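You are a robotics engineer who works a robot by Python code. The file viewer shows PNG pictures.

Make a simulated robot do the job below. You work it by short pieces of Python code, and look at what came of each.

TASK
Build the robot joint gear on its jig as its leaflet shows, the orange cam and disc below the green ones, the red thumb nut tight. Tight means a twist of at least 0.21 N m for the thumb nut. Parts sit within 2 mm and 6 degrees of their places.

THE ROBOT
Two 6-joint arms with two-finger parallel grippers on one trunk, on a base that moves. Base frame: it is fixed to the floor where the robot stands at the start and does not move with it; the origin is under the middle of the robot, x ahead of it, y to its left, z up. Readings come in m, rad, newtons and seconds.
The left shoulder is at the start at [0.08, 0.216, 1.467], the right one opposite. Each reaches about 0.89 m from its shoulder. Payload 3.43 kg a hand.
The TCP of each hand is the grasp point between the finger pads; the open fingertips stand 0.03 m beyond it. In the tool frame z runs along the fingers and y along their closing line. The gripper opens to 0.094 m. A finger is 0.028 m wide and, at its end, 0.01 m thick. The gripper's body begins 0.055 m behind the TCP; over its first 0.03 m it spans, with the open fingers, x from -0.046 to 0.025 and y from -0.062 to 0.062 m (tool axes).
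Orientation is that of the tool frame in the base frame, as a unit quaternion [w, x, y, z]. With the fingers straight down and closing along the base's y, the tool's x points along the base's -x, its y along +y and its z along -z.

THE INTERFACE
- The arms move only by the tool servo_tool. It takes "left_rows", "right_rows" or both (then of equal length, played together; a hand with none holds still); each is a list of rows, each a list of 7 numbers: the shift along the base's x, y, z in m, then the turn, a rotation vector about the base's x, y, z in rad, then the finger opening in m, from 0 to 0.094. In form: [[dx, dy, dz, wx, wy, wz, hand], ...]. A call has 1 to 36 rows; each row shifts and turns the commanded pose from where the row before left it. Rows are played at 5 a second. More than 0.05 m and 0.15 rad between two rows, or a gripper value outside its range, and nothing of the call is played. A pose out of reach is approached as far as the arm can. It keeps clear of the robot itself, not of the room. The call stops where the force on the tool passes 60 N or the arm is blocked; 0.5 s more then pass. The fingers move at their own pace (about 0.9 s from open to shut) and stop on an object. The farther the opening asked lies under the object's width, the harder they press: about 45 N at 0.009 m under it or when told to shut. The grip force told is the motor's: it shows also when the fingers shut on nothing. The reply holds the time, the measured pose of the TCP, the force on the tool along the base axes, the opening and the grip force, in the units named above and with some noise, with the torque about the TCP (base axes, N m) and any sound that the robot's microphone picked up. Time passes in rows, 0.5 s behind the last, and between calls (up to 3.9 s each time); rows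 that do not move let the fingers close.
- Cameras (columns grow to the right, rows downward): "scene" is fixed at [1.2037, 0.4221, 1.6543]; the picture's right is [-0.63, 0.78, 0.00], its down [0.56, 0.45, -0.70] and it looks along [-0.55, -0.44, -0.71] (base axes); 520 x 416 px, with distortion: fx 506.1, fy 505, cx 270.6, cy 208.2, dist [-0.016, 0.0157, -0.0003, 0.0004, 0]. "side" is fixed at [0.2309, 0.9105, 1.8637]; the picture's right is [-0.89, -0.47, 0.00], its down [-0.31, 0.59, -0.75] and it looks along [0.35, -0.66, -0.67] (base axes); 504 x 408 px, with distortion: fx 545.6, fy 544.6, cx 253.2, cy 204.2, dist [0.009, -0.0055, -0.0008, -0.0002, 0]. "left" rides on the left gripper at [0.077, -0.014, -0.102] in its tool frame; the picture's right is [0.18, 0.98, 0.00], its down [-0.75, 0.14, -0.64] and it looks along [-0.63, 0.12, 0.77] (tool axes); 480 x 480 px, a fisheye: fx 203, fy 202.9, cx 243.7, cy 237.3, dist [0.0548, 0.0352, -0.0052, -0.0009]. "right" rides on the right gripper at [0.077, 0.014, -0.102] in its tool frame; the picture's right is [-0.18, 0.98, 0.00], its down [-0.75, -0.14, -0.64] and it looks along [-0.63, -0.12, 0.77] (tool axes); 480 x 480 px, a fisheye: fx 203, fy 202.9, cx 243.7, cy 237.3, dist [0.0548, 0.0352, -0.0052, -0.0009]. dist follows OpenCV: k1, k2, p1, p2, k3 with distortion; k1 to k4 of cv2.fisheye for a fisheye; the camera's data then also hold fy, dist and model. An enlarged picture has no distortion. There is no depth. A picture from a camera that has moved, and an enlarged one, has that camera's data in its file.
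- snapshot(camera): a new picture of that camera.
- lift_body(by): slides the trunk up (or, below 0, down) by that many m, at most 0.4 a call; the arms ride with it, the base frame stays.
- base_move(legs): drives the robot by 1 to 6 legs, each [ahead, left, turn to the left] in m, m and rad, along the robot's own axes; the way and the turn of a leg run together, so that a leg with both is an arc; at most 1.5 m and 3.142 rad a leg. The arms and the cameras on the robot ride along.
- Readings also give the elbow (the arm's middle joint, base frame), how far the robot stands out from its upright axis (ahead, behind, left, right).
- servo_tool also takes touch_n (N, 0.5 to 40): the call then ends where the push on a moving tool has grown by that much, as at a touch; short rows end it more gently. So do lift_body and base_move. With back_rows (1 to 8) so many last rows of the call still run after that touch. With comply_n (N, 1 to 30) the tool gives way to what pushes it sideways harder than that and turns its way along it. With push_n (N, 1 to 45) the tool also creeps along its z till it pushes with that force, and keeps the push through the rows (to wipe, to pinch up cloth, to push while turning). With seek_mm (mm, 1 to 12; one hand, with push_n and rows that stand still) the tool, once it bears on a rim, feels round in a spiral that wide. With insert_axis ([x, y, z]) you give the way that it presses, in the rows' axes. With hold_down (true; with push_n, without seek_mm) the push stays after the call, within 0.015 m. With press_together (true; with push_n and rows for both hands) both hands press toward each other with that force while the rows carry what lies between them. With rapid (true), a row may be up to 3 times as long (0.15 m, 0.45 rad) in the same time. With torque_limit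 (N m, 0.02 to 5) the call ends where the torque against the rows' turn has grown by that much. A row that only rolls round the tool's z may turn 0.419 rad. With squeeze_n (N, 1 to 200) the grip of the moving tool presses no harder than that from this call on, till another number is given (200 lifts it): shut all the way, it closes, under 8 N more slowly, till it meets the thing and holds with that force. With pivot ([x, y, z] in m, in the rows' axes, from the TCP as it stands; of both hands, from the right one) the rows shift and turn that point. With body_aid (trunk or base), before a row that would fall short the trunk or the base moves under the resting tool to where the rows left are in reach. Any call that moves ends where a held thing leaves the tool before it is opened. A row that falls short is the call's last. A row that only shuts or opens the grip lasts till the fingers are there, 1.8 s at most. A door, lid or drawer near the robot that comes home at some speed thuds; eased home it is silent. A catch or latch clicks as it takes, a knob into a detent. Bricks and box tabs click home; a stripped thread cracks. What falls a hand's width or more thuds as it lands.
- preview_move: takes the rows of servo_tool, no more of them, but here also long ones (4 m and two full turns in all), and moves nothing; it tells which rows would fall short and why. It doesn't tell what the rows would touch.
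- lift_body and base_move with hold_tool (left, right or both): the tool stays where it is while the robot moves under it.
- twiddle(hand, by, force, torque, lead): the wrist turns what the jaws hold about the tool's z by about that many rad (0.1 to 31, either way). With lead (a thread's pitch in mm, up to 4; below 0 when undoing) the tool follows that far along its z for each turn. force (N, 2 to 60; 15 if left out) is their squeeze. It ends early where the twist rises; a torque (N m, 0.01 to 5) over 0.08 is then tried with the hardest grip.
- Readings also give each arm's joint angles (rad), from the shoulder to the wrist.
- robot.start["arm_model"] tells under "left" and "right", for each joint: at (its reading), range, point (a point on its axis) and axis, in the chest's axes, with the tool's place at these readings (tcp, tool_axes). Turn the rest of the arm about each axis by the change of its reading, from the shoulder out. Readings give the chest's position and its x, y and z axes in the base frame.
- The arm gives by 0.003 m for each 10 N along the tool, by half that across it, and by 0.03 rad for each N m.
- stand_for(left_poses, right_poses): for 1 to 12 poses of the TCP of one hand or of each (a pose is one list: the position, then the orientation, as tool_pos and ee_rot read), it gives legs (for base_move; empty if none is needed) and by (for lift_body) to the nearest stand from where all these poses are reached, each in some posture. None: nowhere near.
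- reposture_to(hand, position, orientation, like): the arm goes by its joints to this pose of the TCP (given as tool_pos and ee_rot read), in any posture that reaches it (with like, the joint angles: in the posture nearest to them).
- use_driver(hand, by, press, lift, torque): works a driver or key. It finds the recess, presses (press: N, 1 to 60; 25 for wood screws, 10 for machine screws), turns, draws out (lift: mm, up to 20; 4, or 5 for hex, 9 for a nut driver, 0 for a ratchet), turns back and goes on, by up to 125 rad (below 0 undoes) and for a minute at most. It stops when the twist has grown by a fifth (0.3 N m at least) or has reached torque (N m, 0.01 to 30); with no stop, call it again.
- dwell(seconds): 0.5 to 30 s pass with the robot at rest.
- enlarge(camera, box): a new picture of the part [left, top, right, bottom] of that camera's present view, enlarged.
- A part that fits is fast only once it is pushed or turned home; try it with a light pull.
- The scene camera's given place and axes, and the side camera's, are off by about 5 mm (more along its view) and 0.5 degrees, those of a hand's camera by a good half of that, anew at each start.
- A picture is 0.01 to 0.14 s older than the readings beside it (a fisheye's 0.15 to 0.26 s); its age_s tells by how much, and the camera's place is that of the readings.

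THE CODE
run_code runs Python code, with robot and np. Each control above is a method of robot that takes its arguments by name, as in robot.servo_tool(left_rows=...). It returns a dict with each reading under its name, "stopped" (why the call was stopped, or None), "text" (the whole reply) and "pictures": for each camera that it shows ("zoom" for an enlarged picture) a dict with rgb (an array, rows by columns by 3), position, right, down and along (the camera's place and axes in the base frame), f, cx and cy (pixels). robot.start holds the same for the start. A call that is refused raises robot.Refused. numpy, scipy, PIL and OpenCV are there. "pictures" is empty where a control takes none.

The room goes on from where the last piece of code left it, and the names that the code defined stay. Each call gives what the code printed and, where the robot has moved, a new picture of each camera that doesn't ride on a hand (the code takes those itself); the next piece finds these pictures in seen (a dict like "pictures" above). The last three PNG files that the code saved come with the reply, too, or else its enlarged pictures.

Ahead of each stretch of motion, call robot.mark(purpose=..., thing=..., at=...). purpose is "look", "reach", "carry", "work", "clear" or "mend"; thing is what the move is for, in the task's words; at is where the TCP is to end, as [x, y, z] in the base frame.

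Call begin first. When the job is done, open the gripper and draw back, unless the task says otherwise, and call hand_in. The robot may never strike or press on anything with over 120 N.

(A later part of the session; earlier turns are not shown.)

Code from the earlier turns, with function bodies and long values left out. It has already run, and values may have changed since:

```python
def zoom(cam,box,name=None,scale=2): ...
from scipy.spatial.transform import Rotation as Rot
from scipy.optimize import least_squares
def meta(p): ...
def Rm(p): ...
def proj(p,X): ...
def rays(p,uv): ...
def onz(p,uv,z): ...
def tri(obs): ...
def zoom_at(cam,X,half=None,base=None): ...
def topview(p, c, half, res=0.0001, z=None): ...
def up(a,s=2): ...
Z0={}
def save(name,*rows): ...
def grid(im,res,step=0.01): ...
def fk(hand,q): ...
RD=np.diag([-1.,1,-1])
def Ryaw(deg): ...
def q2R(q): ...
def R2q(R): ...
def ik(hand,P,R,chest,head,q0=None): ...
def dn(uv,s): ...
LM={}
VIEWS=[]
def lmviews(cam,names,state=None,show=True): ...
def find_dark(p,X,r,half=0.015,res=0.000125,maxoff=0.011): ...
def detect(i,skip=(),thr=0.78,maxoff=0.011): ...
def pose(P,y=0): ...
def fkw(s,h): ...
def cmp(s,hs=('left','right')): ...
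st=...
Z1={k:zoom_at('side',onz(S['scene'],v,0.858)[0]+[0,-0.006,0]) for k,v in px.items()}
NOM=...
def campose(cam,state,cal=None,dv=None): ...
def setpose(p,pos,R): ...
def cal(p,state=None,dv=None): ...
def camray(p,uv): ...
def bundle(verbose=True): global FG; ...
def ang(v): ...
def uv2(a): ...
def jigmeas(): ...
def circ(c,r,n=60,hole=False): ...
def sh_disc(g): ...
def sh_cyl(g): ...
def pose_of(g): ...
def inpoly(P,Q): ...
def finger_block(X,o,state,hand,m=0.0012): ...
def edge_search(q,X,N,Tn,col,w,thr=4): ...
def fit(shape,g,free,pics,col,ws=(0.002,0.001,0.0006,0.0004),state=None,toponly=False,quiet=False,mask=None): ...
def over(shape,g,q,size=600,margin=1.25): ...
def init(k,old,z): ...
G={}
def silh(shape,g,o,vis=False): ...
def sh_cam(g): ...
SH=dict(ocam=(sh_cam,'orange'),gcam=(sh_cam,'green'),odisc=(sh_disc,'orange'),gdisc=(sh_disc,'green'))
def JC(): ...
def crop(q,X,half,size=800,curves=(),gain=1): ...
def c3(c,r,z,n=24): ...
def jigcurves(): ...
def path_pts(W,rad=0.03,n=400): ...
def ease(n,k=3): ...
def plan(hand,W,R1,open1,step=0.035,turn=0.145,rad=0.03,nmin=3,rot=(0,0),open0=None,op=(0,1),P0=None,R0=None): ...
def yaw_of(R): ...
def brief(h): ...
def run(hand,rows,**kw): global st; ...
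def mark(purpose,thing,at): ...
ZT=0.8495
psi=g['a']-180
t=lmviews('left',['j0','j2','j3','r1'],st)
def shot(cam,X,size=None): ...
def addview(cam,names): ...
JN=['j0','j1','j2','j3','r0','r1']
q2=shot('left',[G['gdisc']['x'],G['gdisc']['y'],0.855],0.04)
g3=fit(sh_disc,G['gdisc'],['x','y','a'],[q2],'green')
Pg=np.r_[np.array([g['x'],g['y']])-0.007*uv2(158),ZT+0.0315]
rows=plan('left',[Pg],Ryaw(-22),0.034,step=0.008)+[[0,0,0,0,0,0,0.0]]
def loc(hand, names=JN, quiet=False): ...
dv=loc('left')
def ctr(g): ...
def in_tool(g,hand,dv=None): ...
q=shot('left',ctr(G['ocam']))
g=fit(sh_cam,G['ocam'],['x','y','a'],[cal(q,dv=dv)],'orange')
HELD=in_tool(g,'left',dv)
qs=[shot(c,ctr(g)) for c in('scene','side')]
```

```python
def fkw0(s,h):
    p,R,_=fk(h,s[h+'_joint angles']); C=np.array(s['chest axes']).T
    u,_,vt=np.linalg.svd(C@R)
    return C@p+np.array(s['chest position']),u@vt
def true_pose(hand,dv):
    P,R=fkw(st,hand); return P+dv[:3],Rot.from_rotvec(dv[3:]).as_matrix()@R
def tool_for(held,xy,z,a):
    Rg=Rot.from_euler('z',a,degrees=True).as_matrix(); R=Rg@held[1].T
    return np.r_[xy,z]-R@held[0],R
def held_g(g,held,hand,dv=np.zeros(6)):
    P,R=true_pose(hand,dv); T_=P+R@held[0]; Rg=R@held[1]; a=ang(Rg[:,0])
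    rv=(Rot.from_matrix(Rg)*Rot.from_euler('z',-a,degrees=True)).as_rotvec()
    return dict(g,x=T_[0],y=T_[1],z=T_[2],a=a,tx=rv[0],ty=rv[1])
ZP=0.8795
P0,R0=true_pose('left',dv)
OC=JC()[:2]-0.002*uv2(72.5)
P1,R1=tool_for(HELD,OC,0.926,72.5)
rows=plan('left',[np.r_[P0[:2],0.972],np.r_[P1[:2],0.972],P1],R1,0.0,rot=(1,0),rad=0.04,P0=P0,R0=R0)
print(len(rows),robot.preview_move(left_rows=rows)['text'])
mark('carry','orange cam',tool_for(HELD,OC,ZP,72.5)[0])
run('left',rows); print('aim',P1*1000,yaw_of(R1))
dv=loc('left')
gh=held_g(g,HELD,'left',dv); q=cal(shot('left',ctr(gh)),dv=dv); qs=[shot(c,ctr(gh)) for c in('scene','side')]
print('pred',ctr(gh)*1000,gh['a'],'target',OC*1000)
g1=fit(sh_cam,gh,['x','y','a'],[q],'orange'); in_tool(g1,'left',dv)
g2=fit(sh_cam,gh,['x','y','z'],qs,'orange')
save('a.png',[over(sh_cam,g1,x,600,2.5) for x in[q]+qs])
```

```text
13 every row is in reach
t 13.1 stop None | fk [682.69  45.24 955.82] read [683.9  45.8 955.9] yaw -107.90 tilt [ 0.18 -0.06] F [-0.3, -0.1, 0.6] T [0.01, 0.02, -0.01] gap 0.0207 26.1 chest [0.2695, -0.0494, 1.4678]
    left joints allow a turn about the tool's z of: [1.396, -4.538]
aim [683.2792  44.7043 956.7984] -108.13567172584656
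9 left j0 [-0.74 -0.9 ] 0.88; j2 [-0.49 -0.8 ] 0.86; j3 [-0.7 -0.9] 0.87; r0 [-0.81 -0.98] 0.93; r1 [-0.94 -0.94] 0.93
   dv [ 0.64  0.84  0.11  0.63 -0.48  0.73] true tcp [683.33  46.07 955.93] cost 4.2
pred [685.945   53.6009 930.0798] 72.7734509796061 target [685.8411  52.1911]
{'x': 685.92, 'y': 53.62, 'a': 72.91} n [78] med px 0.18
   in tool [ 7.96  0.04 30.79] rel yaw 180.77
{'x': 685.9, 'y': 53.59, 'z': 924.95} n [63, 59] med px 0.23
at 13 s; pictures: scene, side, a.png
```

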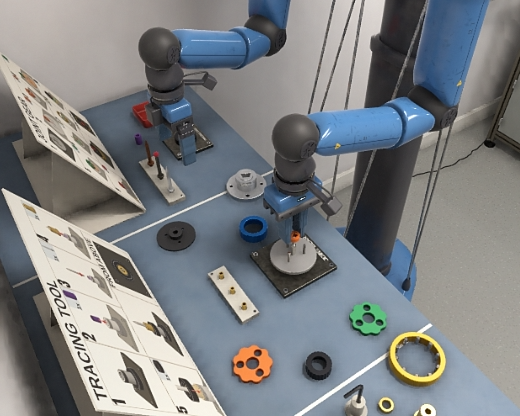

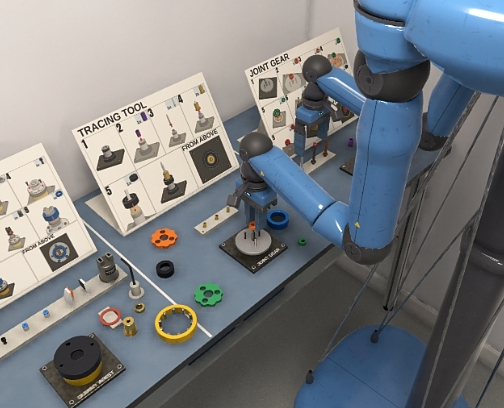

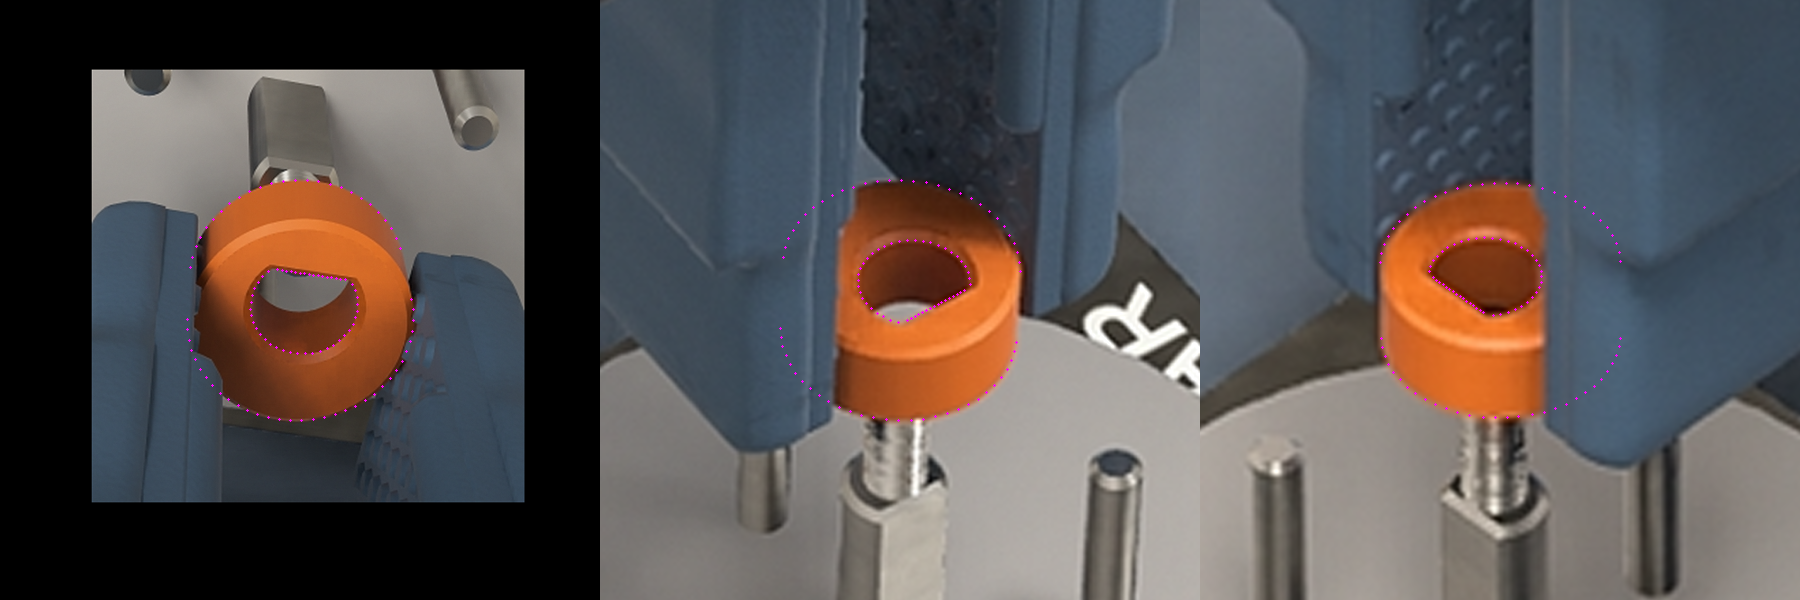

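```python
HELD=in_tool(g1,'left',dv)
P0,R0=true_pose('left',dv); P1,R1=tool_for(HELD,OC,0.9080,72.5)
rows=plan('left',[P1],R1,0.0,step=0.005,P0=P0,R0=R0)
run('left',rows,touch_n=6); print('aim',P1*1000,yaw_of(R1))
def look_held(k,hand,free=('x','y','a'),fixed=('scene','side'),size=0.02,margin=2.5,ffree=('x','y','z')):
    global dv,gh,q,qs,g1,g2
    sh,col=SH[k]; dv=loc(hand)
    gh=held_g(G[k],HELD,hand,dv); q=cal(shot(hand,ctr(gh),size),dv=dv); qs=[shot(c,ctr(gh)) for c in fixed]
    print('pred',(np.array([gh['x'],gh['y'],gh['z']])*1000).round(2),round(gh['a'],2),'tilt',np.degrees([gh['tx'],gh['ty']]).round(2))
    g1=fit(sh,gh,list(free),[q],col); in_tool(g1,hand,dv)
    try: g2=fit(sh,gh,list(ffree),qs,col)
    except Exception as e: print('fixed fit failed',e)
    save('a.png',[over(sh,g1,x,560,margin) for x in[q]+qs])
look_held('ocam','left'); print('target',OC*1000)
```

```text
in tool [ 7.96  0.04 30.79] rel yaw 180.77
t 14.6 stop None | fk [682.9   44.46 938.11] read [683.3  44.7 937.6] yaw -108.28 tilt [0.26 0.04] F [-0.3, 0.2, -0.6] T [0.02, -0.02, -0.01] gap 0.0207 25.9 chest [0.2696, -0.0497, 1.4677]
    left joints allow a turn about the tool's z of: [1.396, -4.538]
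aim [683.2835  44.6876 938.7984] -108.27378221372999
10 left j0 [-0.08  0.16] 0.89; j2 [-0.32 -0.25] 0.87; j3 [-0.84  0.02] 0.87; r0 [-1.08  1.01] 0.93; r1 [-1.3   0.23] 0.92
   dv [ 0.38  0.22  0.94 -0.16 -0.69 -1.  ] true tcp [683.28  44.68 939.05] cost 2.9
pred [685.99  52.24 908.27] 72.44 tilt [ 0.11 -0.26]
{'x': 686.01, 'y': 52.23, 'a': 72.25} n [80] med px 0.25
   in tool [ 7.96  0.06 30.79] rel yaw 180.58
{'x': 685.74, 'y': 52.2, 'z': 907.16} n [60, 53] med px 0.24
target [685.8411  52.1911]
at 15 s; pictures: scene, side, a.png
```

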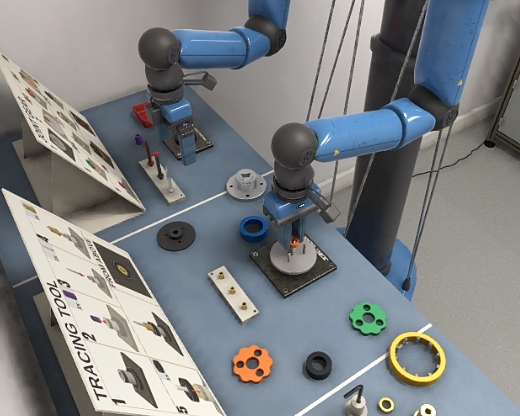

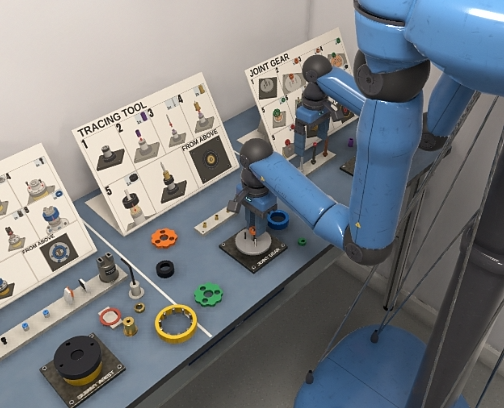

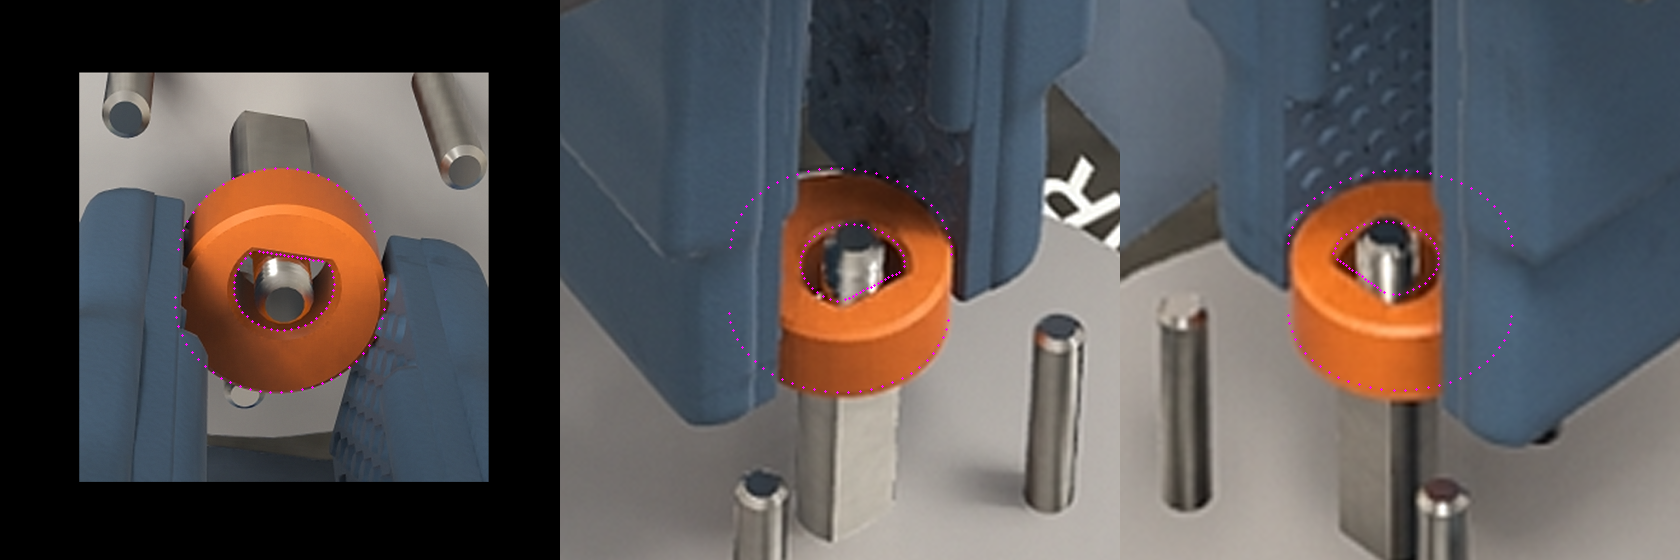

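```python
def down(d,op=0.0,step=0.005,lat=(0,0),dyaw=0,slow=0.003):
    n=max(1,int(np.ceil((d-slow)/step))); zs=[(d-slow)/n]*n+([slow/2]*2 if slow else [])
    rows=[[0,0,-z,0,0,0,op] for z in zs]; rows[0][0]+=float(lat[0]); rows[0][1]+=float(lat[1]); rows[0][5]+=float(np.radians(dyaw))
    return rows
run('left',down(0.0288),touch_n=7)
look_held('ocam','left')
```

```text
t 16.4 stop None | fk [682.85  44.26 910.62] read [683.1  45.1 910.2] yaw -108.42 tilt [ 0.18 -0.06] F [-0.6, 1.2, 3.1] T [0.06, 0.07, -0.02] gap 0.0207 26.0 chest [0.2694, -0.0493, 1.4678]
    left joints allow a turn about the tool's z of: [1.396, -4.538]
11 left j0 [0.21 0.16] 0.89; j2 [ 0.33 -0.34] 0.87; j3 [-0.64 -0.22] 0.88; r0 [-1.31  0.87] 0.93; r1 [-1.62 -0.06] 0.92
   dv [ 0.11  0.42  1.17  0.53 -1.21  0.68] true tcp [682.96  44.68 911.79] cost 7.6
pred [685.64  52.21 881.01] 72.39 tilt [ 0.05 -0.21]
{'x': 685.67, 'y': 52.21, 'a': 73.23} n [51] med px 0.53
   in tool [ 7.98  0.07 30.79] rel yaw 181.61
{'x': 685.51, 'y': 52.31, 'z': 879.47} n [42, 40] med px 0.44
at 16 s; pictures: scene, side, a.png
```

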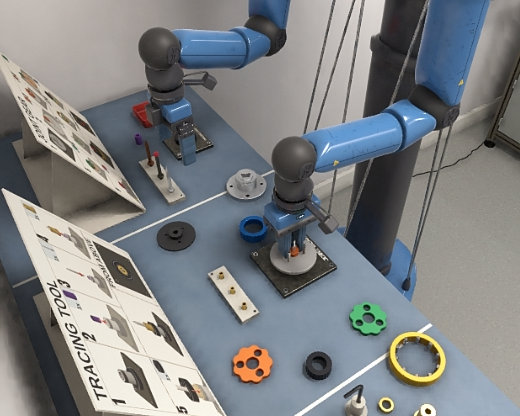

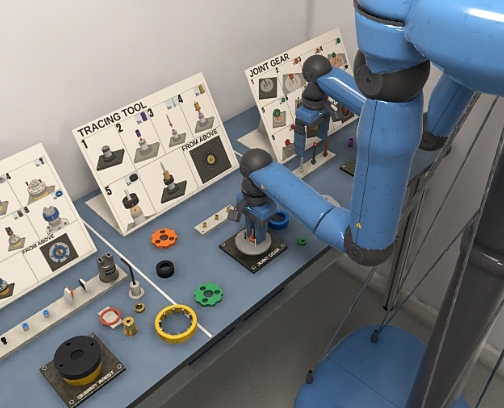

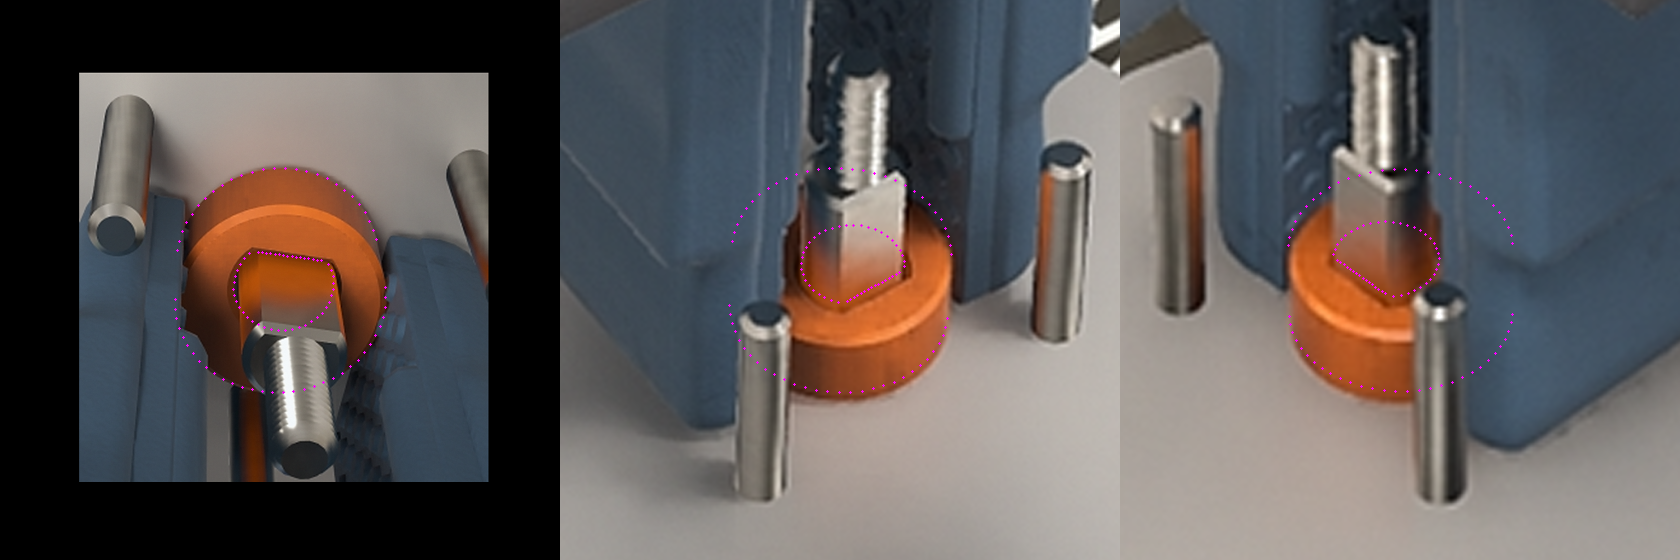

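```python
for i in(10,11): VIEWS[i]['obs']={}
def still(op,n=1): return [[0,0,0,0,0,0,float(op)] for _ in range(n)]
def refit(k):
    sh,col=SH[k]; G[k]=fit(sh,G[k],['x','y','z','a'],[cal(Z0[k]),cal(Z1[k])],col,ws=(0.001,0.0005))
def disc_grip(g,psi):
    P=sh_disc(g)[0][0]; d=P@uv2(psi+90-g['a']); print('width',(d.max()-d.min())*1000)
    return np.array([g['x'],g['y']])+uv2(psi+90)*(d.max()+d.min())/2
refit('odisc'); g=G['odisc']; psi=g['a']-110
Pg=np.r_[disc_grip(g,psi),ZT+0.0322]
P0=np.array([0.6832,0.0444,0.9099]); R0=Ryaw(-108.3)
mark('clear','orange cam',P0+[0,0,0.05])
run('left',still(0.030))
rows=plan('left',[np.r_[P0[:2],0.985],np.r_[Pg[:2],0.96],Pg+[0,0,0.016]],Ryaw(psi),0.082,rot=(4,0),rad=0.035,P0=P0,R0=R0,open0=0.03,op=(0.2,0.7),step=0.036)
print(np.cumsum(np.array(rows)[:,:6],0).round(3)[:7],len(rows),robot.preview_move(left_rows=rows)['text'])
mark('reach','orange disc',Pg)
run('left',rows+still(0.082)); print('aim',(Pg+[0,0,0.016])*1000,psi)
dv=loc('left')
q=cal(shot('left',ctr(g),0.04),dv=dv); g1=fit(sh_disc,g,['x','y','a'],[q],'orange')
save('a.png',[up(VIEWS[-1]['base']['rgb'],1.2),over(sh_disc,g1,q,576)])
```

```text
{'x': 907.08, 'y': 134.58, 'z': 849.55, 'a': 74.9} n [306, 301] med px 0.02
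width 66.7273666351921
t 17.4 stop None | fk [683.51  43.99 911.27] read [683.5  44.9 910.2] yaw -108.42 tilt [ 0.18 -0.06] F [1.2, 0.5, 4.0] T [0.05, 0.06, -0.03] gap 0.03 0.0 chest [0.2694, -0.0494, 1.4678]
    left_mean force: [0.77, 0.35, 3.35] / right_mean force: [-0.02, -0.24, 0.04] / left joints allow a turn about the tool's z of: [1.396, -4.538]
[[0.    0.    0.01  0.    0.    0.   ]
 [0.    0.    0.03  0.    0.    0.   ]
 [0.003 0.001 0.059 0.    0.    0.   ]
 [0.026 0.011 0.072 0.    0.    0.   ]
 [0.053 0.022 0.069 0.    0.    0.071]
 [0.08  0.033 0.066 0.    0.    0.213]
 [0.108 0.044 0.063 0.    0.    0.355]] 14 every row is in reach
t 20.6 stop None | fk [906.47 134.67 897.3 ] read [906.3 135.2 897.2] yaw -35.30 tilt [ 0.   -0.17] F [0.2, -0.4, 0.3] T [0.03, 0.01, 0.01] gap 0.0823 0.0 chest [0.2697, -0.0496, 1.4678]
    left joints allow a turn about the tool's z of: [2.269, -3.491]
aim [907.5113 135.1926 897.7   ] -35.09573459112728
12 left r0 [-1.62  3.2 ] 0.41; r1 [ 2.11 -0.69] 0.93
   dv [-2.06  0.51 -0.23  0.04  0.07 -0.22] true tcp [904.41 135.18 897.07] cost 4.8
{'x': 906.38, 'y': 134.96, 'a': 76.41} n [81] med px 1.02
at 21 s; pictures: scene, side, a.png
```

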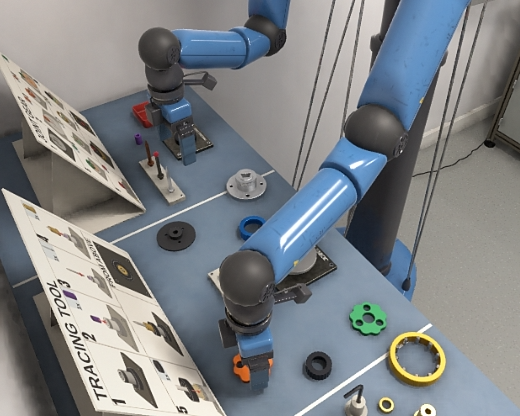

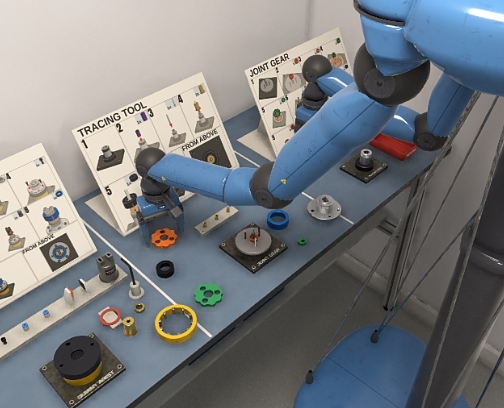

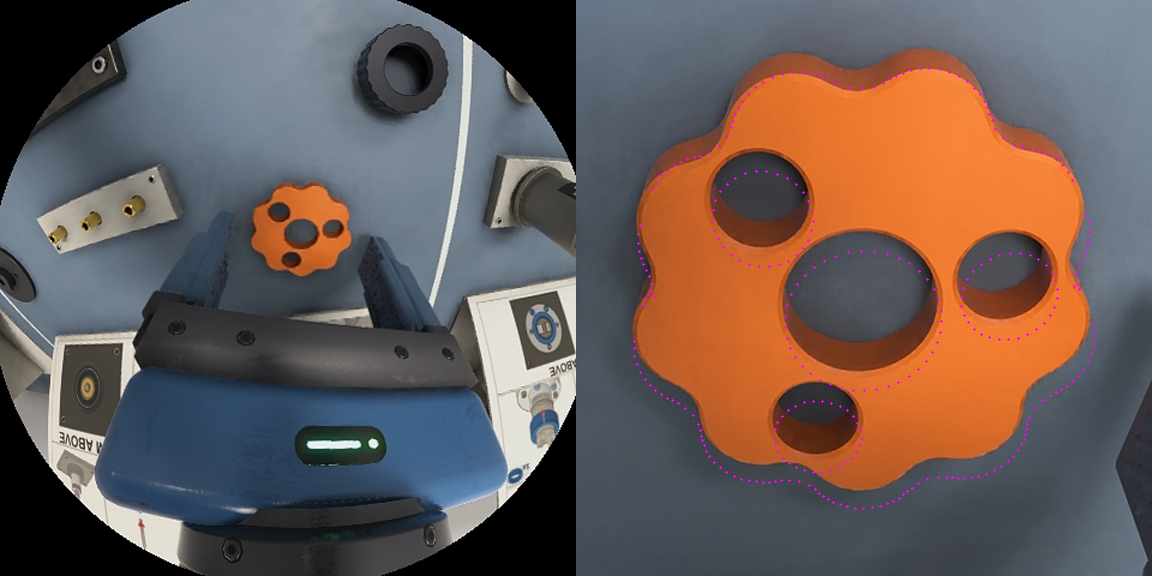

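```python
VIEWS[12]['obs']={}
def settle(h):
    global st
    st=robot.dwell(seconds=0.5); brief(h)
settle('left'); dv=loc('left')
q=cal(shot('left',ctr(g),0.04),dv=dv); g1=fit(sh_disc,g,['x','y','a'],[q],'orange'); fit(sh_disc,g1,['x','y','z','a'],[q],'orange')
G['ocam'].update(x=OC[0],y=OC[1],z=ZP,a=72.5)
qs=[shot('side',ctr(G['ocam']))]; go=fit(sh_cam,G['ocam'],['x','y'],qs,'orange')
save('a.png',[over(sh_disc,g1,q,500),over(sh_cam,G['ocam'],qs[0],500,3)])
```

```text
t 21.1 stop None | fk [906.99 134.62 897.83] read [906.3 135.1 897.5] yaw -35.41 tilt [ 0.12 -0.16] F [0.0, 0.0, -0.2] T [-0.03, 0.01, 0.0] gap 0.0823 0.0 chest [0.2697, -0.0497, 1.4677]
    left_mean force: [-0.44, 0.06, -0.21] / right_mean force: [0.06, -0.36, -0.02]
13 left r0 [ 0.08 -1.35] 0.92; r1 [ 0.15 -0.54] 0.89
   dv [-0.2   0.04 -0.74  0.26 -0.09 -0.07] true tcp [906.79 134.66 897.09] cost 0.7
{'x': 907.14, 'y': 134.85, 'a': 74.92} n [303] med px 0.38
{'x': 906.95, 'y': 134.93, 'z': 849.99, 'a': 74.93} n [303] med px 0.15
{'x': 685.52, 'y': 52.37} n [75] med px 0.25
at 21 s; pictures: scene, side, a.png
```

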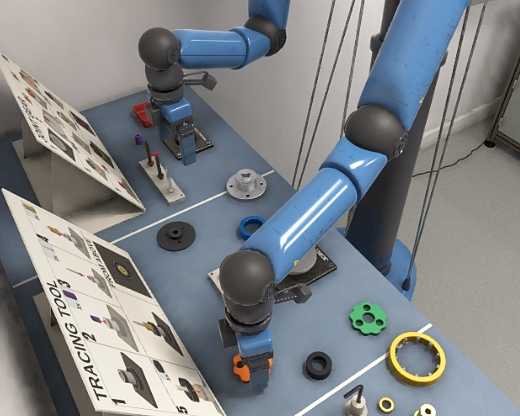

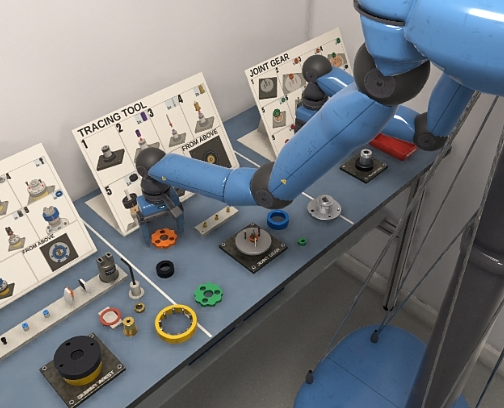

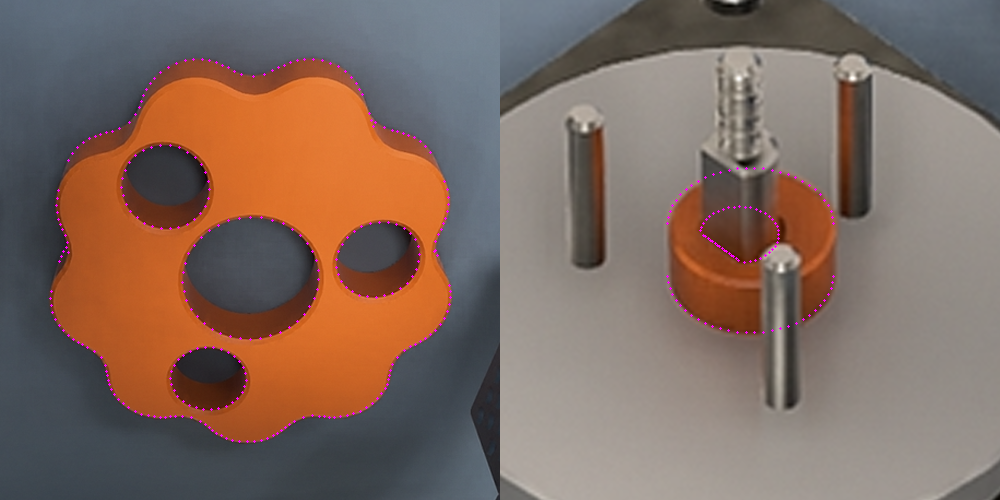

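```python
P0,R0=true_pose('left',dv); Pg=np.r_[disc_grip(g1,psi),ZT+0.033]
run('left',plan('left',[Pg],Ryaw(psi),0.082,step=0.008,P0=P0,R0=R0)+still(0.0),squeeze_n=30); print('aim',Pg*1000)
def grab_measure(k,hand,size=0.04,free=('x','y','a')):
    global dv,q,g1,HELD
    sh,col=SH[k]; dv=loc(hand); q=cal(shot(hand,ctr(G[k]),size),dv=dv); g1=fit(sh,G[k],list(free),[q],col); HELD=in_tool(g1,hand,dv)
grab_measure('odisc','left',free=('x','y','z','a'))
assert 0.06<st['left_finger_gap']<0.068
OCm=(OC+np.array([0.68552,0.05237]))/2
P0,R0=true_pose('left',dv); P1,R1=tool_for(HELD,OCm,0.927,12.5)
rows=plan('left',[np.r_[P0[:2],0.955],np.r_[P1[:2],0.985],P1],R1,0.0,rot=(1,1),rad=0.04,P0=P0,R0=R0)
print((P0+np.cumsum(np.array(rows)[:,:3],0)).round(3)[-7:])
mark('carry','orange disc',tool_for(HELD,OCm,ZP,12.5)[0])
run('left',rows); print('aim',P1*1000,yaw_of(R1)); settle('left')
look_held('odisc','left',free=('x','y','z','a'),size=0.04,margin=1.4,ffree=('x','y','z','a','tx','ty')); print('target',OCm*1000)
```

```text
width 66.72444519782772
t 23.3 stop None | fk [907.47 135.38 882.92] read [907.7 136.3 882. ] yaw -34.99 tilt [-0.27  0.18] F [-0.2, 0.0, 1.5] T [0.05, 0.02, 0.01] gap 0.0653 26.8 chest [0.2696, -0.0496, 1.4678]
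    left joints allow a turn about the tool's z of: [2.269, -3.491]
aim [907.5727 135.4704 882.5   ]
14 left r0 [-0.45 -1.47] 0.92; r1 [-0.33 -0.66] 0.89
   dv [ 0.26  0.14 -0.7   0.22 -0.1   0.1 ] true tcp [907.73 135.52 882.22] cost 0.7
{'x': 907.47, 'y': 134.82, 'z': 849.28, 'a': 74.92} n [275] med px 0.12
   in tool [-0.38 -0.72 32.94] rel yaw 109.90
[[0.835 0.108 0.965]
 [0.802 0.096 0.969]
 [0.77  0.084 0.974]
 [0.738 0.072 0.978]
 [0.706 0.06  0.981]
 [0.687 0.053 0.971]
 [0.686 0.052 0.96 ]]
t 26.0 stop None | fk [686.89  52.59 961.2 ] read [686.8  52.6 960.3] yaw -97.21 tilt [0.13 0.07] F [0.2, 0.4, -0.8] T [0.01, 0.01, 0.01] gap 0.0653 26.3 chest [0.2702, -0.0495, 1.4678]
    left joints allow a turn about the tool's z of: [1.571, -4.363]
aim [686.4196  52.3807 959.9387] -97.3962373711244
t 26.5 stop None | fk [686.54  52.49 961.21] read [686.8  52.4 960.6] yaw -97.21 tilt [0.15 0.07] F [-1.0, -0.5, 0.2] T [0.0, -0.02, 0.02] gap 0.0653 26.0 chest [0.2697, -0.0496, 1.4677]
    left_mean force: [0.18, 0.3, -0.39] / right_mean force: [0.05, -0.16, 0.15]
15 left j1 [13.67  8.46] 0.00; j2 [ 0.03 -0.2 ] 0.85; j3 [ 0.3  -0.41] 0.86; r1 [ 0.35 -0.47] 0.92
   dv [-0.07  0.26 -0.42  0.   -0.01  0.5 ] true tcp [686.47  52.74 960.79] cost 0.8
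pred [685.79  52.49 927.85] 12.71 tilt [-0.25 -0.1 ]
{'x': 685.79, 'y': 52.5, 'z': 927.82, 'a': 12.72} n [274] med px 0.12
   in tool [-0.37 -0.72 32.96] rel yaw 109.90
{'x': 686.0, 'y': 52.39, 'z': 927.71, 'a': 12.81, 'tx': -0.28, 'ty': -0.14} n [159, 219] med px 0.01
target [685.6806  52.2806]
at 26 s; pictures: scene, side, a.png
```

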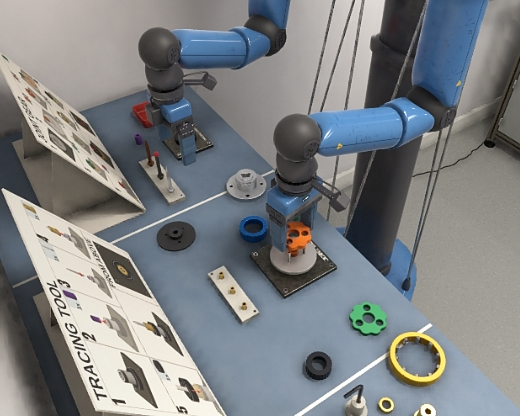

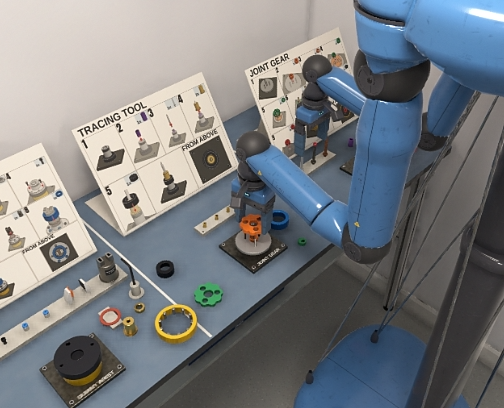

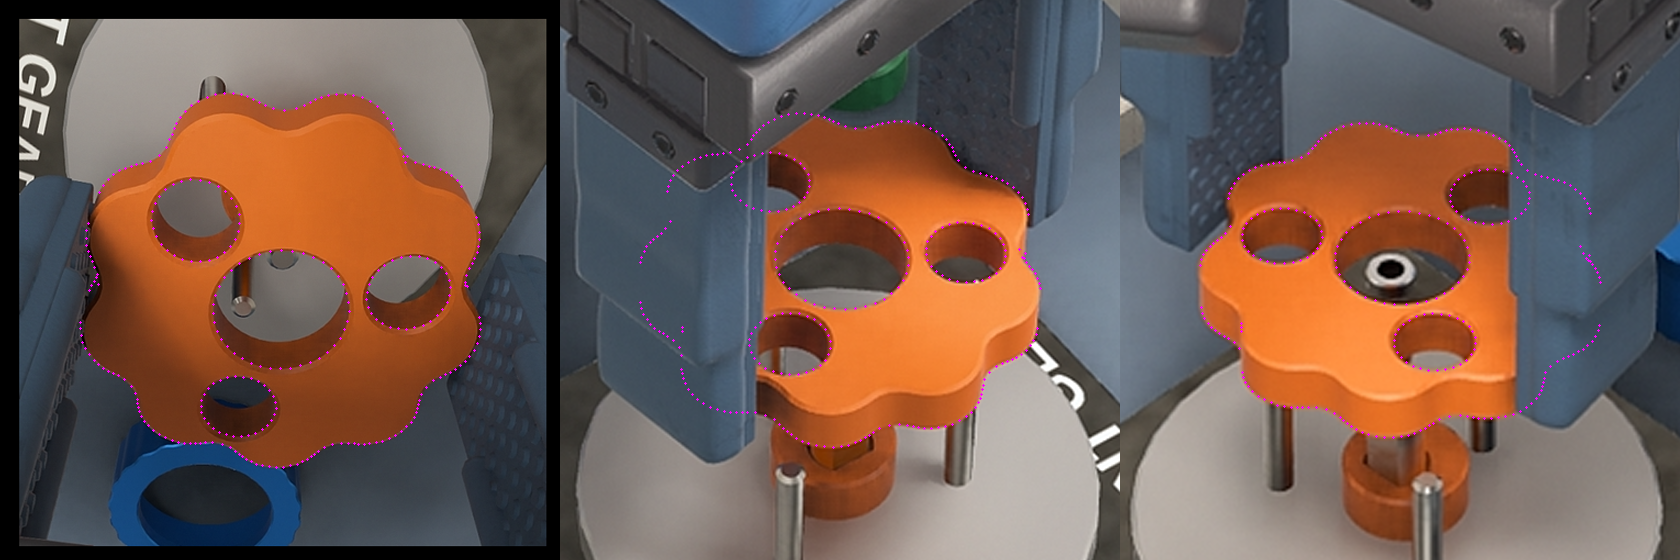

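```python
cur=np.array([(g1[k]+g2[k])/2 for k in('x','y','z','a')])
run('left',down(cur[2]-ZP+0.0008,lat=OCm-cur[:2],dyaw=12.5-cur[3]),touch_n=7); settle('left')
look_held('odisc','left',free=('x','y','z','a'),size=0.04,margin=1.4,ffree=('x','y','z','a','tx','ty'))
```

```text
t 29.1 stop None | fk [687.1   51.91 912.78] read [687.5  52.3 910.6] yaw -97.69 tilt [-0.    0.13] F [-1.1, -0.2, 2.2] T [0.09, 0.01, 0.01] gap 0.0653 26.5 chest [0.2694, -0.0497, 1.4678]
    left joints allow a turn about the tool's z of: [1.571, -4.363]
t 29.6 stop None | fk [687.12  52.1  912.82] read [687.5  52.2 910.5] yaw -97.68 tilt [0.02 0.19] F [-0.7, 0.4, 2.6] T [0.1, 0.03, 0.0] gap 0.0653 26.3 chest [0.2693, -0.0497, 1.4678]
    left_mean force: [-0.76, -0.17, 2.87] / right_mean force: [0.34, -0.44, -0.3]
16 left j1 [-0.15 -0.78] 0.89; j2 [-0.38 -0.32] 0.84; j3 [-0.14 -0.46] 0.87; r1 [-0.2  -0.44] 0.92
   dv [ 0.3   0.35 -0.32  0.34 -0.43  0.03] true tcp [687.41  52.45 912.49] cost 1.7
pred [686.67  52.29 879.55] 12.22 tilt [-0.12  0.  ]
{'x': 686.7, 'y': 52.29, 'z': 879.61, 'a': 12.22} n [235] med px 0.14
   in tool [-0.38 -0.69 32.88] rel yaw 109.90
{'x': 686.71, 'y': 52.19, 'z': 879.37, 'a': 12.32, 'tx': -0.01, 'ty': -0.08} n [138, 189] med px 0.23
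at 30 s; pictures: scene, side, a.png
```

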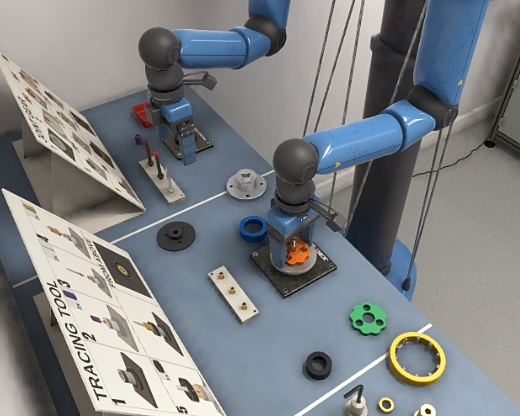

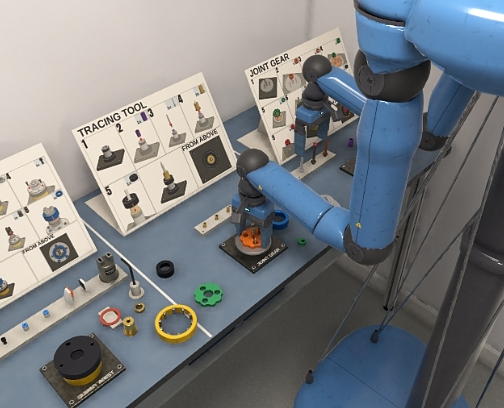

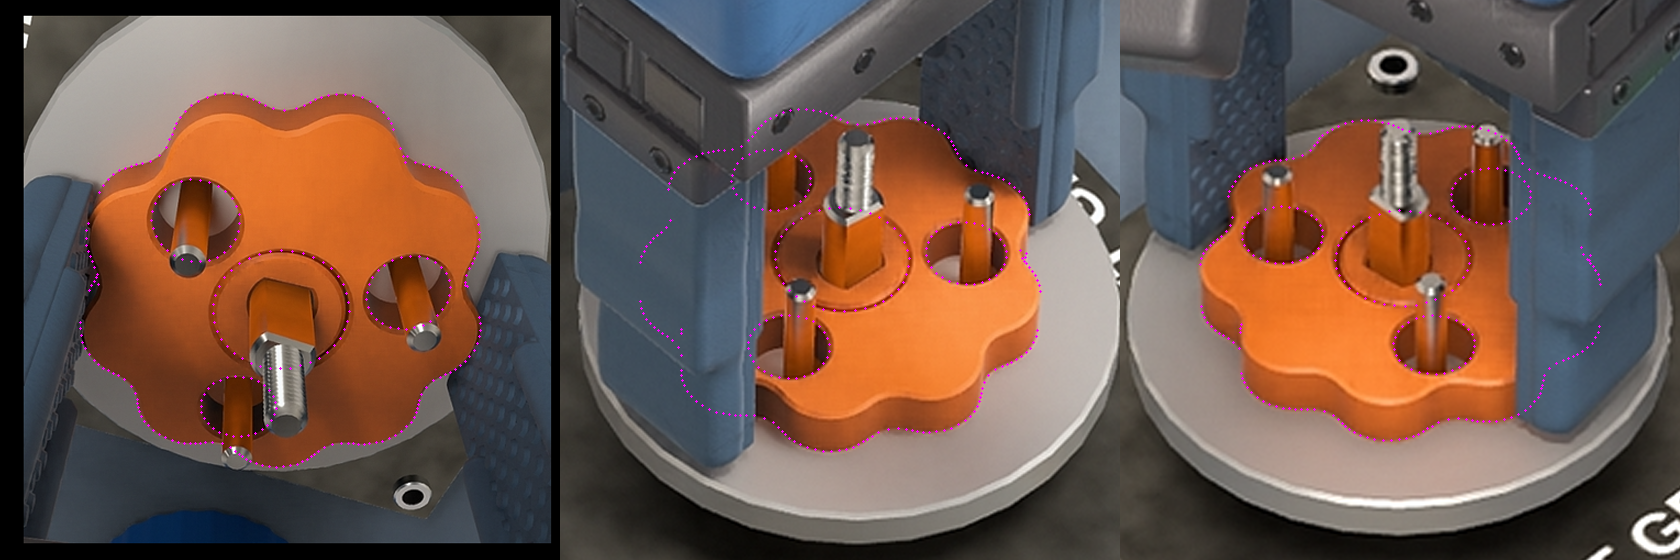

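```python
cur=np.array([(g1[k]+g2[k])/2 for k in('x','y','z','a')]); d=OC-cur[:2]
run('left',[[float(d[0]),float(d[1]),0.0004,0,0,float(np.radians(12.5-cur[3])),0.0]]); settle('left')
look_held('odisc','left',free=('x','y','z','a'),size=0.04,margin=1.4,ffree=('x','y','z','a','tx','ty')); print(OC*1000)
import os; os.remove('a.png')
save('a.png',over(sh_disc,g1,q,400))
```

```text
t 30.1 stop None | fk [686.68  51.73 913.6 ] read [686.2  52.8 911.5] yaw -97.16 tilt [0.17 0.13] F [0.2, -0.1, 1.6] T [0.02, -0.01, 0.0] gap 0.0653 26.2 chest [0.2697, -0.0496, 1.4677]
    left joints allow a turn about the tool's z of: [1.571, -4.363]
t 30.6 stop None | fk [686.27  51.89 913.  ] read [686.1  52.8 911.5] yaw -97.16 tilt [0.06 0.17] F [-0.9, 0.6, 1.4] T [0.04, -0.01, -0.02] gap 0.0653 26.7 chest [0.2696, -0.0496, 1.4677]
    left_mean force: [0.32, 0.14, 1.15] / right_mean force: [-0.17, 0.0, 0.03]
17 left j1 [ 0.4 -1.4] 0.88; j2 [-0.04 -0.69] 0.84; j3 [ 0.39 -0.85] 0.86; r1 [ 0.53 -0.88] 0.91
   dv [-0.12  0.69 -0.62  0.4  -0.35 -0.17] true tcp [686.16  52.58 912.38] cost 2.3
pred [685.44  52.4  879.44] 12.72 tilt [-0.14 -0.04]
{'x': 685.48, 'y': 52.4, 'z': 879.49, 'a': 12.73} n [240] med px 0.13
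   in tool [-0.38 -0.68 32.88] rel yaw 109.90
{'x': 685.39, 'y': 52.33, 'z': 879.34, 'a': 12.76, 'tx': 0.04, 'ty': -0.04} n [142, 189] med px 0.25
[685.8411  52.1911]
at 31 s; pictures: scene, side, a.png
```

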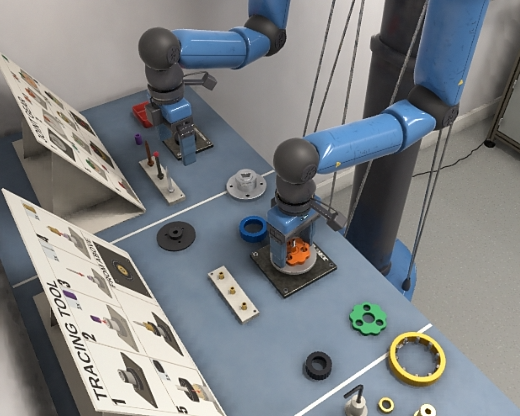

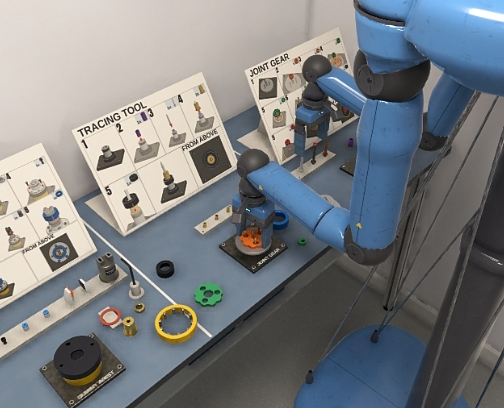

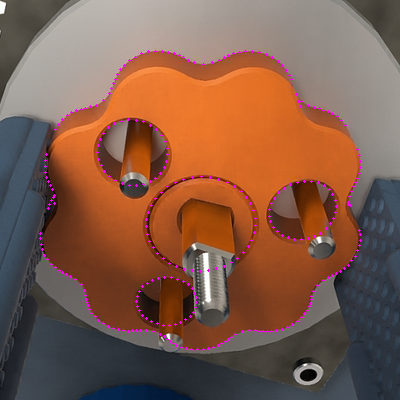

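```python
G['odisc']=dict(g1,tx=0,ty=0)
refit('gcam'); g=G['gcam']; psi=g['a']-60
Pg=np.r_[np.array([g['x'],g['y']])+0.0083*uv2(psi),ZT+0.0325]
P0,R0=true_pose('left',dv)
rows=plan('left',[np.r_[P0[:2],0.978],np.r_[Pg[:2],0.962],Pg+[0,0,0.016]],Ryaw(psi),0.034,rot=(3,1),rad=0.03,P0=P0,R0=R0,open0=0.076,op=(0.25,0.7),step=0.032)
print((P0+np.cumsum(np.array(rows)[:,:3],0)).round(3)[:6],len(rows)); pv=robot.preview_move(left_rows=rows)['text']; print(pv); assert 'every row' in pv
mark('clear','orange disc',P0+[0,0,0.05]); run('left',still(0.076))
mark('reach','green cam',Pg); run('left',rows); settle('left'); print('aim',(Pg+[0,0,0.016])*1000,psi)
dv=loc('left')
q=cal(shot('left',ctr(g),0.02),dv=dv); g1=fit(sh_cam,g,['x','y','a'],[q],'green')
qs=[shot(c,ctr(G['odisc'])) for c in('scene','side')]; G['odisc']=fit(sh_disc,G['odisc'],['x','y','z','a'],qs,'orange')
save('a.png',[VIEWS[-1]['base']['rgb'],over(sh_cam,g1,q,480,2),over(sh_disc,G['odisc'],qs[0],480)])
```

```text
{'x': 582.59, 'y': -20.22, 'z': 849.46, 'a': -14.41} n [108, 108] med px 0.22
[[ 0.686  0.053  0.922]
 [ 0.686  0.053  0.942]
 [ 0.68   0.048  0.97 ]
 [ 0.658  0.03   0.974]
 [ 0.635  0.012  0.97 ]
 [ 0.612 -0.007  0.966]] 10
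every row is in reach
t 31.4 stop None | fk [686.22  51.84 912.96] read [686.2  52.8 911.2] yaw -97.16 tilt [0.06 0.17] F [0.2, -0.8, -0.1] T [0.0, 0.0, -0.01] gap 0.0764 0.1 chest [0.2696, -0.0496, 1.4677]
    left_mean force: [-0.12, -0.1, 0.52] / right_mean force: [0.05, -0.22, 0.19] / left joints allow a turn about the tool's z of: [1.571, -4.363]
t 33.8 stop None | fk [584.23 -29.64 898.88] read [585.  -28.2 897.7] yaw -74.33 tilt [-0.11  0.12] F [1.1, 0.9, 0.3] T [-0.02, 0.02, 0.01] gap 0.0363 0.0 chest [0.2695, -0.0497, 1.4678]
    left joints allow a turn about the tool's z of: [2.443, -3.491]
t 34.3 stop None | fk [584.76 -29.37 898.77] read [585.2 -28.2 897.6] yaw -74.21 tilt [-0.07  0.08] F [-0.3, 0.0, 0.1] T [0.03, 0.02, 0.0] gap 0.0363 0.0 chest [0.2696, -0.0496, 1.4677]
    left_mean force: [0.16, -0.01, 0.05] / right_mean force: [0.09, 0.1, 0.17]
aim [584.8195 -28.2179 898.    ] -74.41423556211821
18 left j0 [ 0.75 -0.6 ] 0.86; j1 [ 1.48 -0.47] 0.88
   dv [-0.44  0.41 -0.72  0.02  0.19 -0.81] true tcp [584.32 -28.96 898.05] cost 3.0
{'x': 582.72, 'y': -20.35, 'a': -16.03} n [103] med px 0.16
{'x': 685.42, 'y': 52.33, 'z': 879.39, 'a': 12.72} n [279, 271] med px 0.25
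at 34 s; pictures: scene, side, a.png
```

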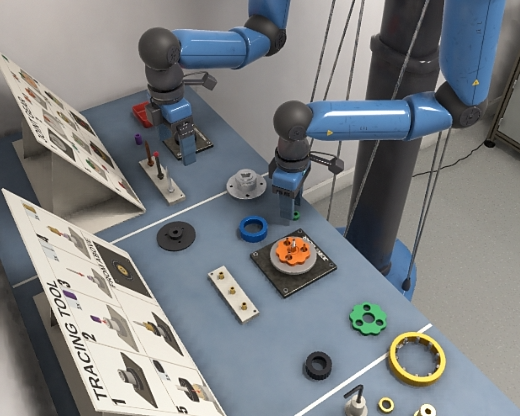

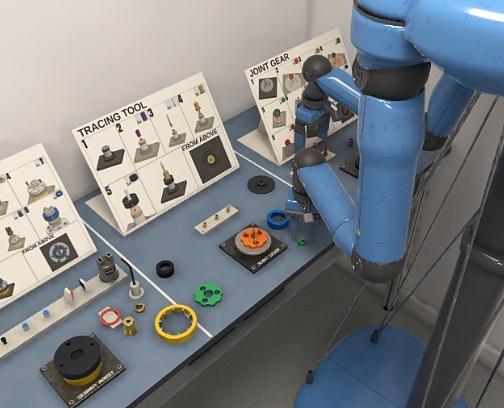

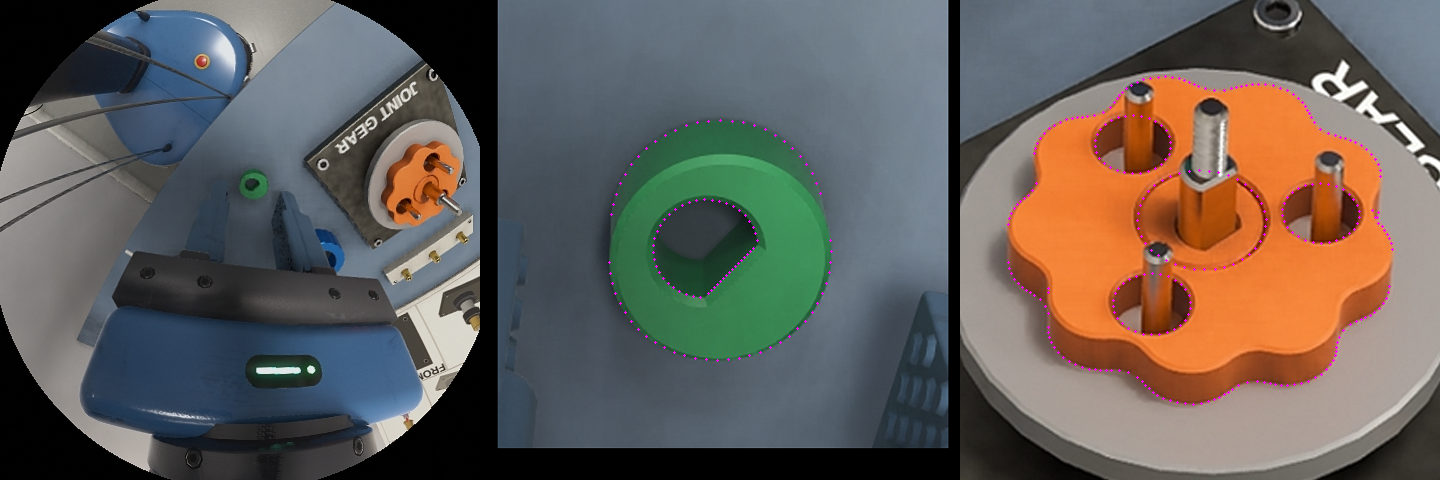

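```python
G['gcam']=g1; psi=g1['a']-60
P0,R0=true_pose('left',dv); Pg=np.r_[np.array([g1['x'],g1['y']])+0.0082*uv2(psi),ZT+0.0325]
run('left',plan('left',[Pg],Ryaw(psi),0.036,step=0.008,P0=P0,R0=R0)+still(0.0),squeeze_n=30); print('aim',Pg*1000)
grab_measure('gcam','left',size=0.02)
assert 0.019<st['left_finger_gap']<0.023 and 0.0068<HELD[0][0]<0.0105
GC=JC()[:2]+0.002*uv2(72.5)
P0,R0=true_pose('left',dv); P1,R1=tool_for(HELD,GC+0.0005*uv2(72.5),0.926,72.5)
rows=plan('left',[np.r_[P0[:2],0.972],np.r_[P1[:2],0.974],P1],R1,0.0,rot=(1,0),rad=0.04,P0=P0,R0=R0)
pv=robot.preview_move(left_rows=rows)['text']; print(pv); assert 'every row' in pv
mark('carry','green cam',tool_for(HELD,GC,ZP+0.01,72.5)[0])
run('left',rows); print('aim',P1*1000,yaw_of(R1)); settle('left')
look_held('gcam','left'); print('target',GC*1000)
```

```text
t 36.7 stop None | fk [585.3  -29.05 883.16] read [586.5 -28.  881.3] yaw -76.40 tilt [ 0.1  -0.24] F [0.2, 1.2, 0.3] T [-0.01, -0.02, 0.02] gap 0.0205 26.2 chest [0.2696, -0.0496, 1.4677]
    left joints allow a turn about the tool's z of: [2.269, -3.491]
aim [584.7016 -28.3032 882.    ]
19 left j0 [ 1.24 -1.2 ] 0.86; j1 [ 1.9  -1.31] 0.88
   dv [-0.82  1.03 -0.73 -0.01  0.08 -0.12] true tcp [584.48 -28.02 882.43] cost 2.5
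{'x': 582.9, 'y': -20.5, 'a': -15.49} n [75] med px 0.45
   in tool [ 7.83  0.21 32.93] rel yaw 60.91
every row is in reach
t 39.7 stop None | fk [696.16  56.1  958.99] read [695.5  57.5 958.1] yaw 11.84 tilt [0.06 0.16] F [-0.6, 0.1, -0.6] T [-0.03, 0.02, -0.01] gap 0.0205 26.4 chest [0.2694, -0.0496, 1.4678]
    left joints allow a turn about the tool's z of: [3.491, -2.443]
aim [694.7706  57.7989 958.9691] 11.588074055115303
t 40.2 stop None | fk [695.51  56.21 958.8 ] read [695.5  57.5 958.2] yaw 11.76 tilt [0.04 0.11] F [-0.6, -0.8, -0.5] T [0.04, -0.01, 0.01] gap 0.0205 26.4 chest [0.2696, -0.0495, 1.4677]
    left_mean force: [-0.32, 0.03, 0.36] / right_mean force: [-0.19, -0.12, 0.62]
20 left j0 [-0.04  0.25] 0.81; j1 [0.48 0.3 ] 0.88; j2 [0.03 0.69] 0.87; j3 [0.44 0.63] 0.89; r0 [0.76 0.11] 0.92
   dv [ 0.   -0.36 -0.73  0.1   0.03 -0.52] true tcp [695.51  55.86 958.07] cost 1.7
pred [687.82  54.53 925.12] 72.65 tilt [0.02 0.21]
{'x': 687.81, 'y': 54.54, 'a': 72.57} n [66] med px 0.42
   in tool [ 7.83  0.22 32.93] rel yaw 60.84
{'x': 687.54, 'y': 54.45, 'z': 925.77} n [28, 30] med px 0.22
target [687.044  56.006]
at 40 s; pictures: scene, side, a.png
```

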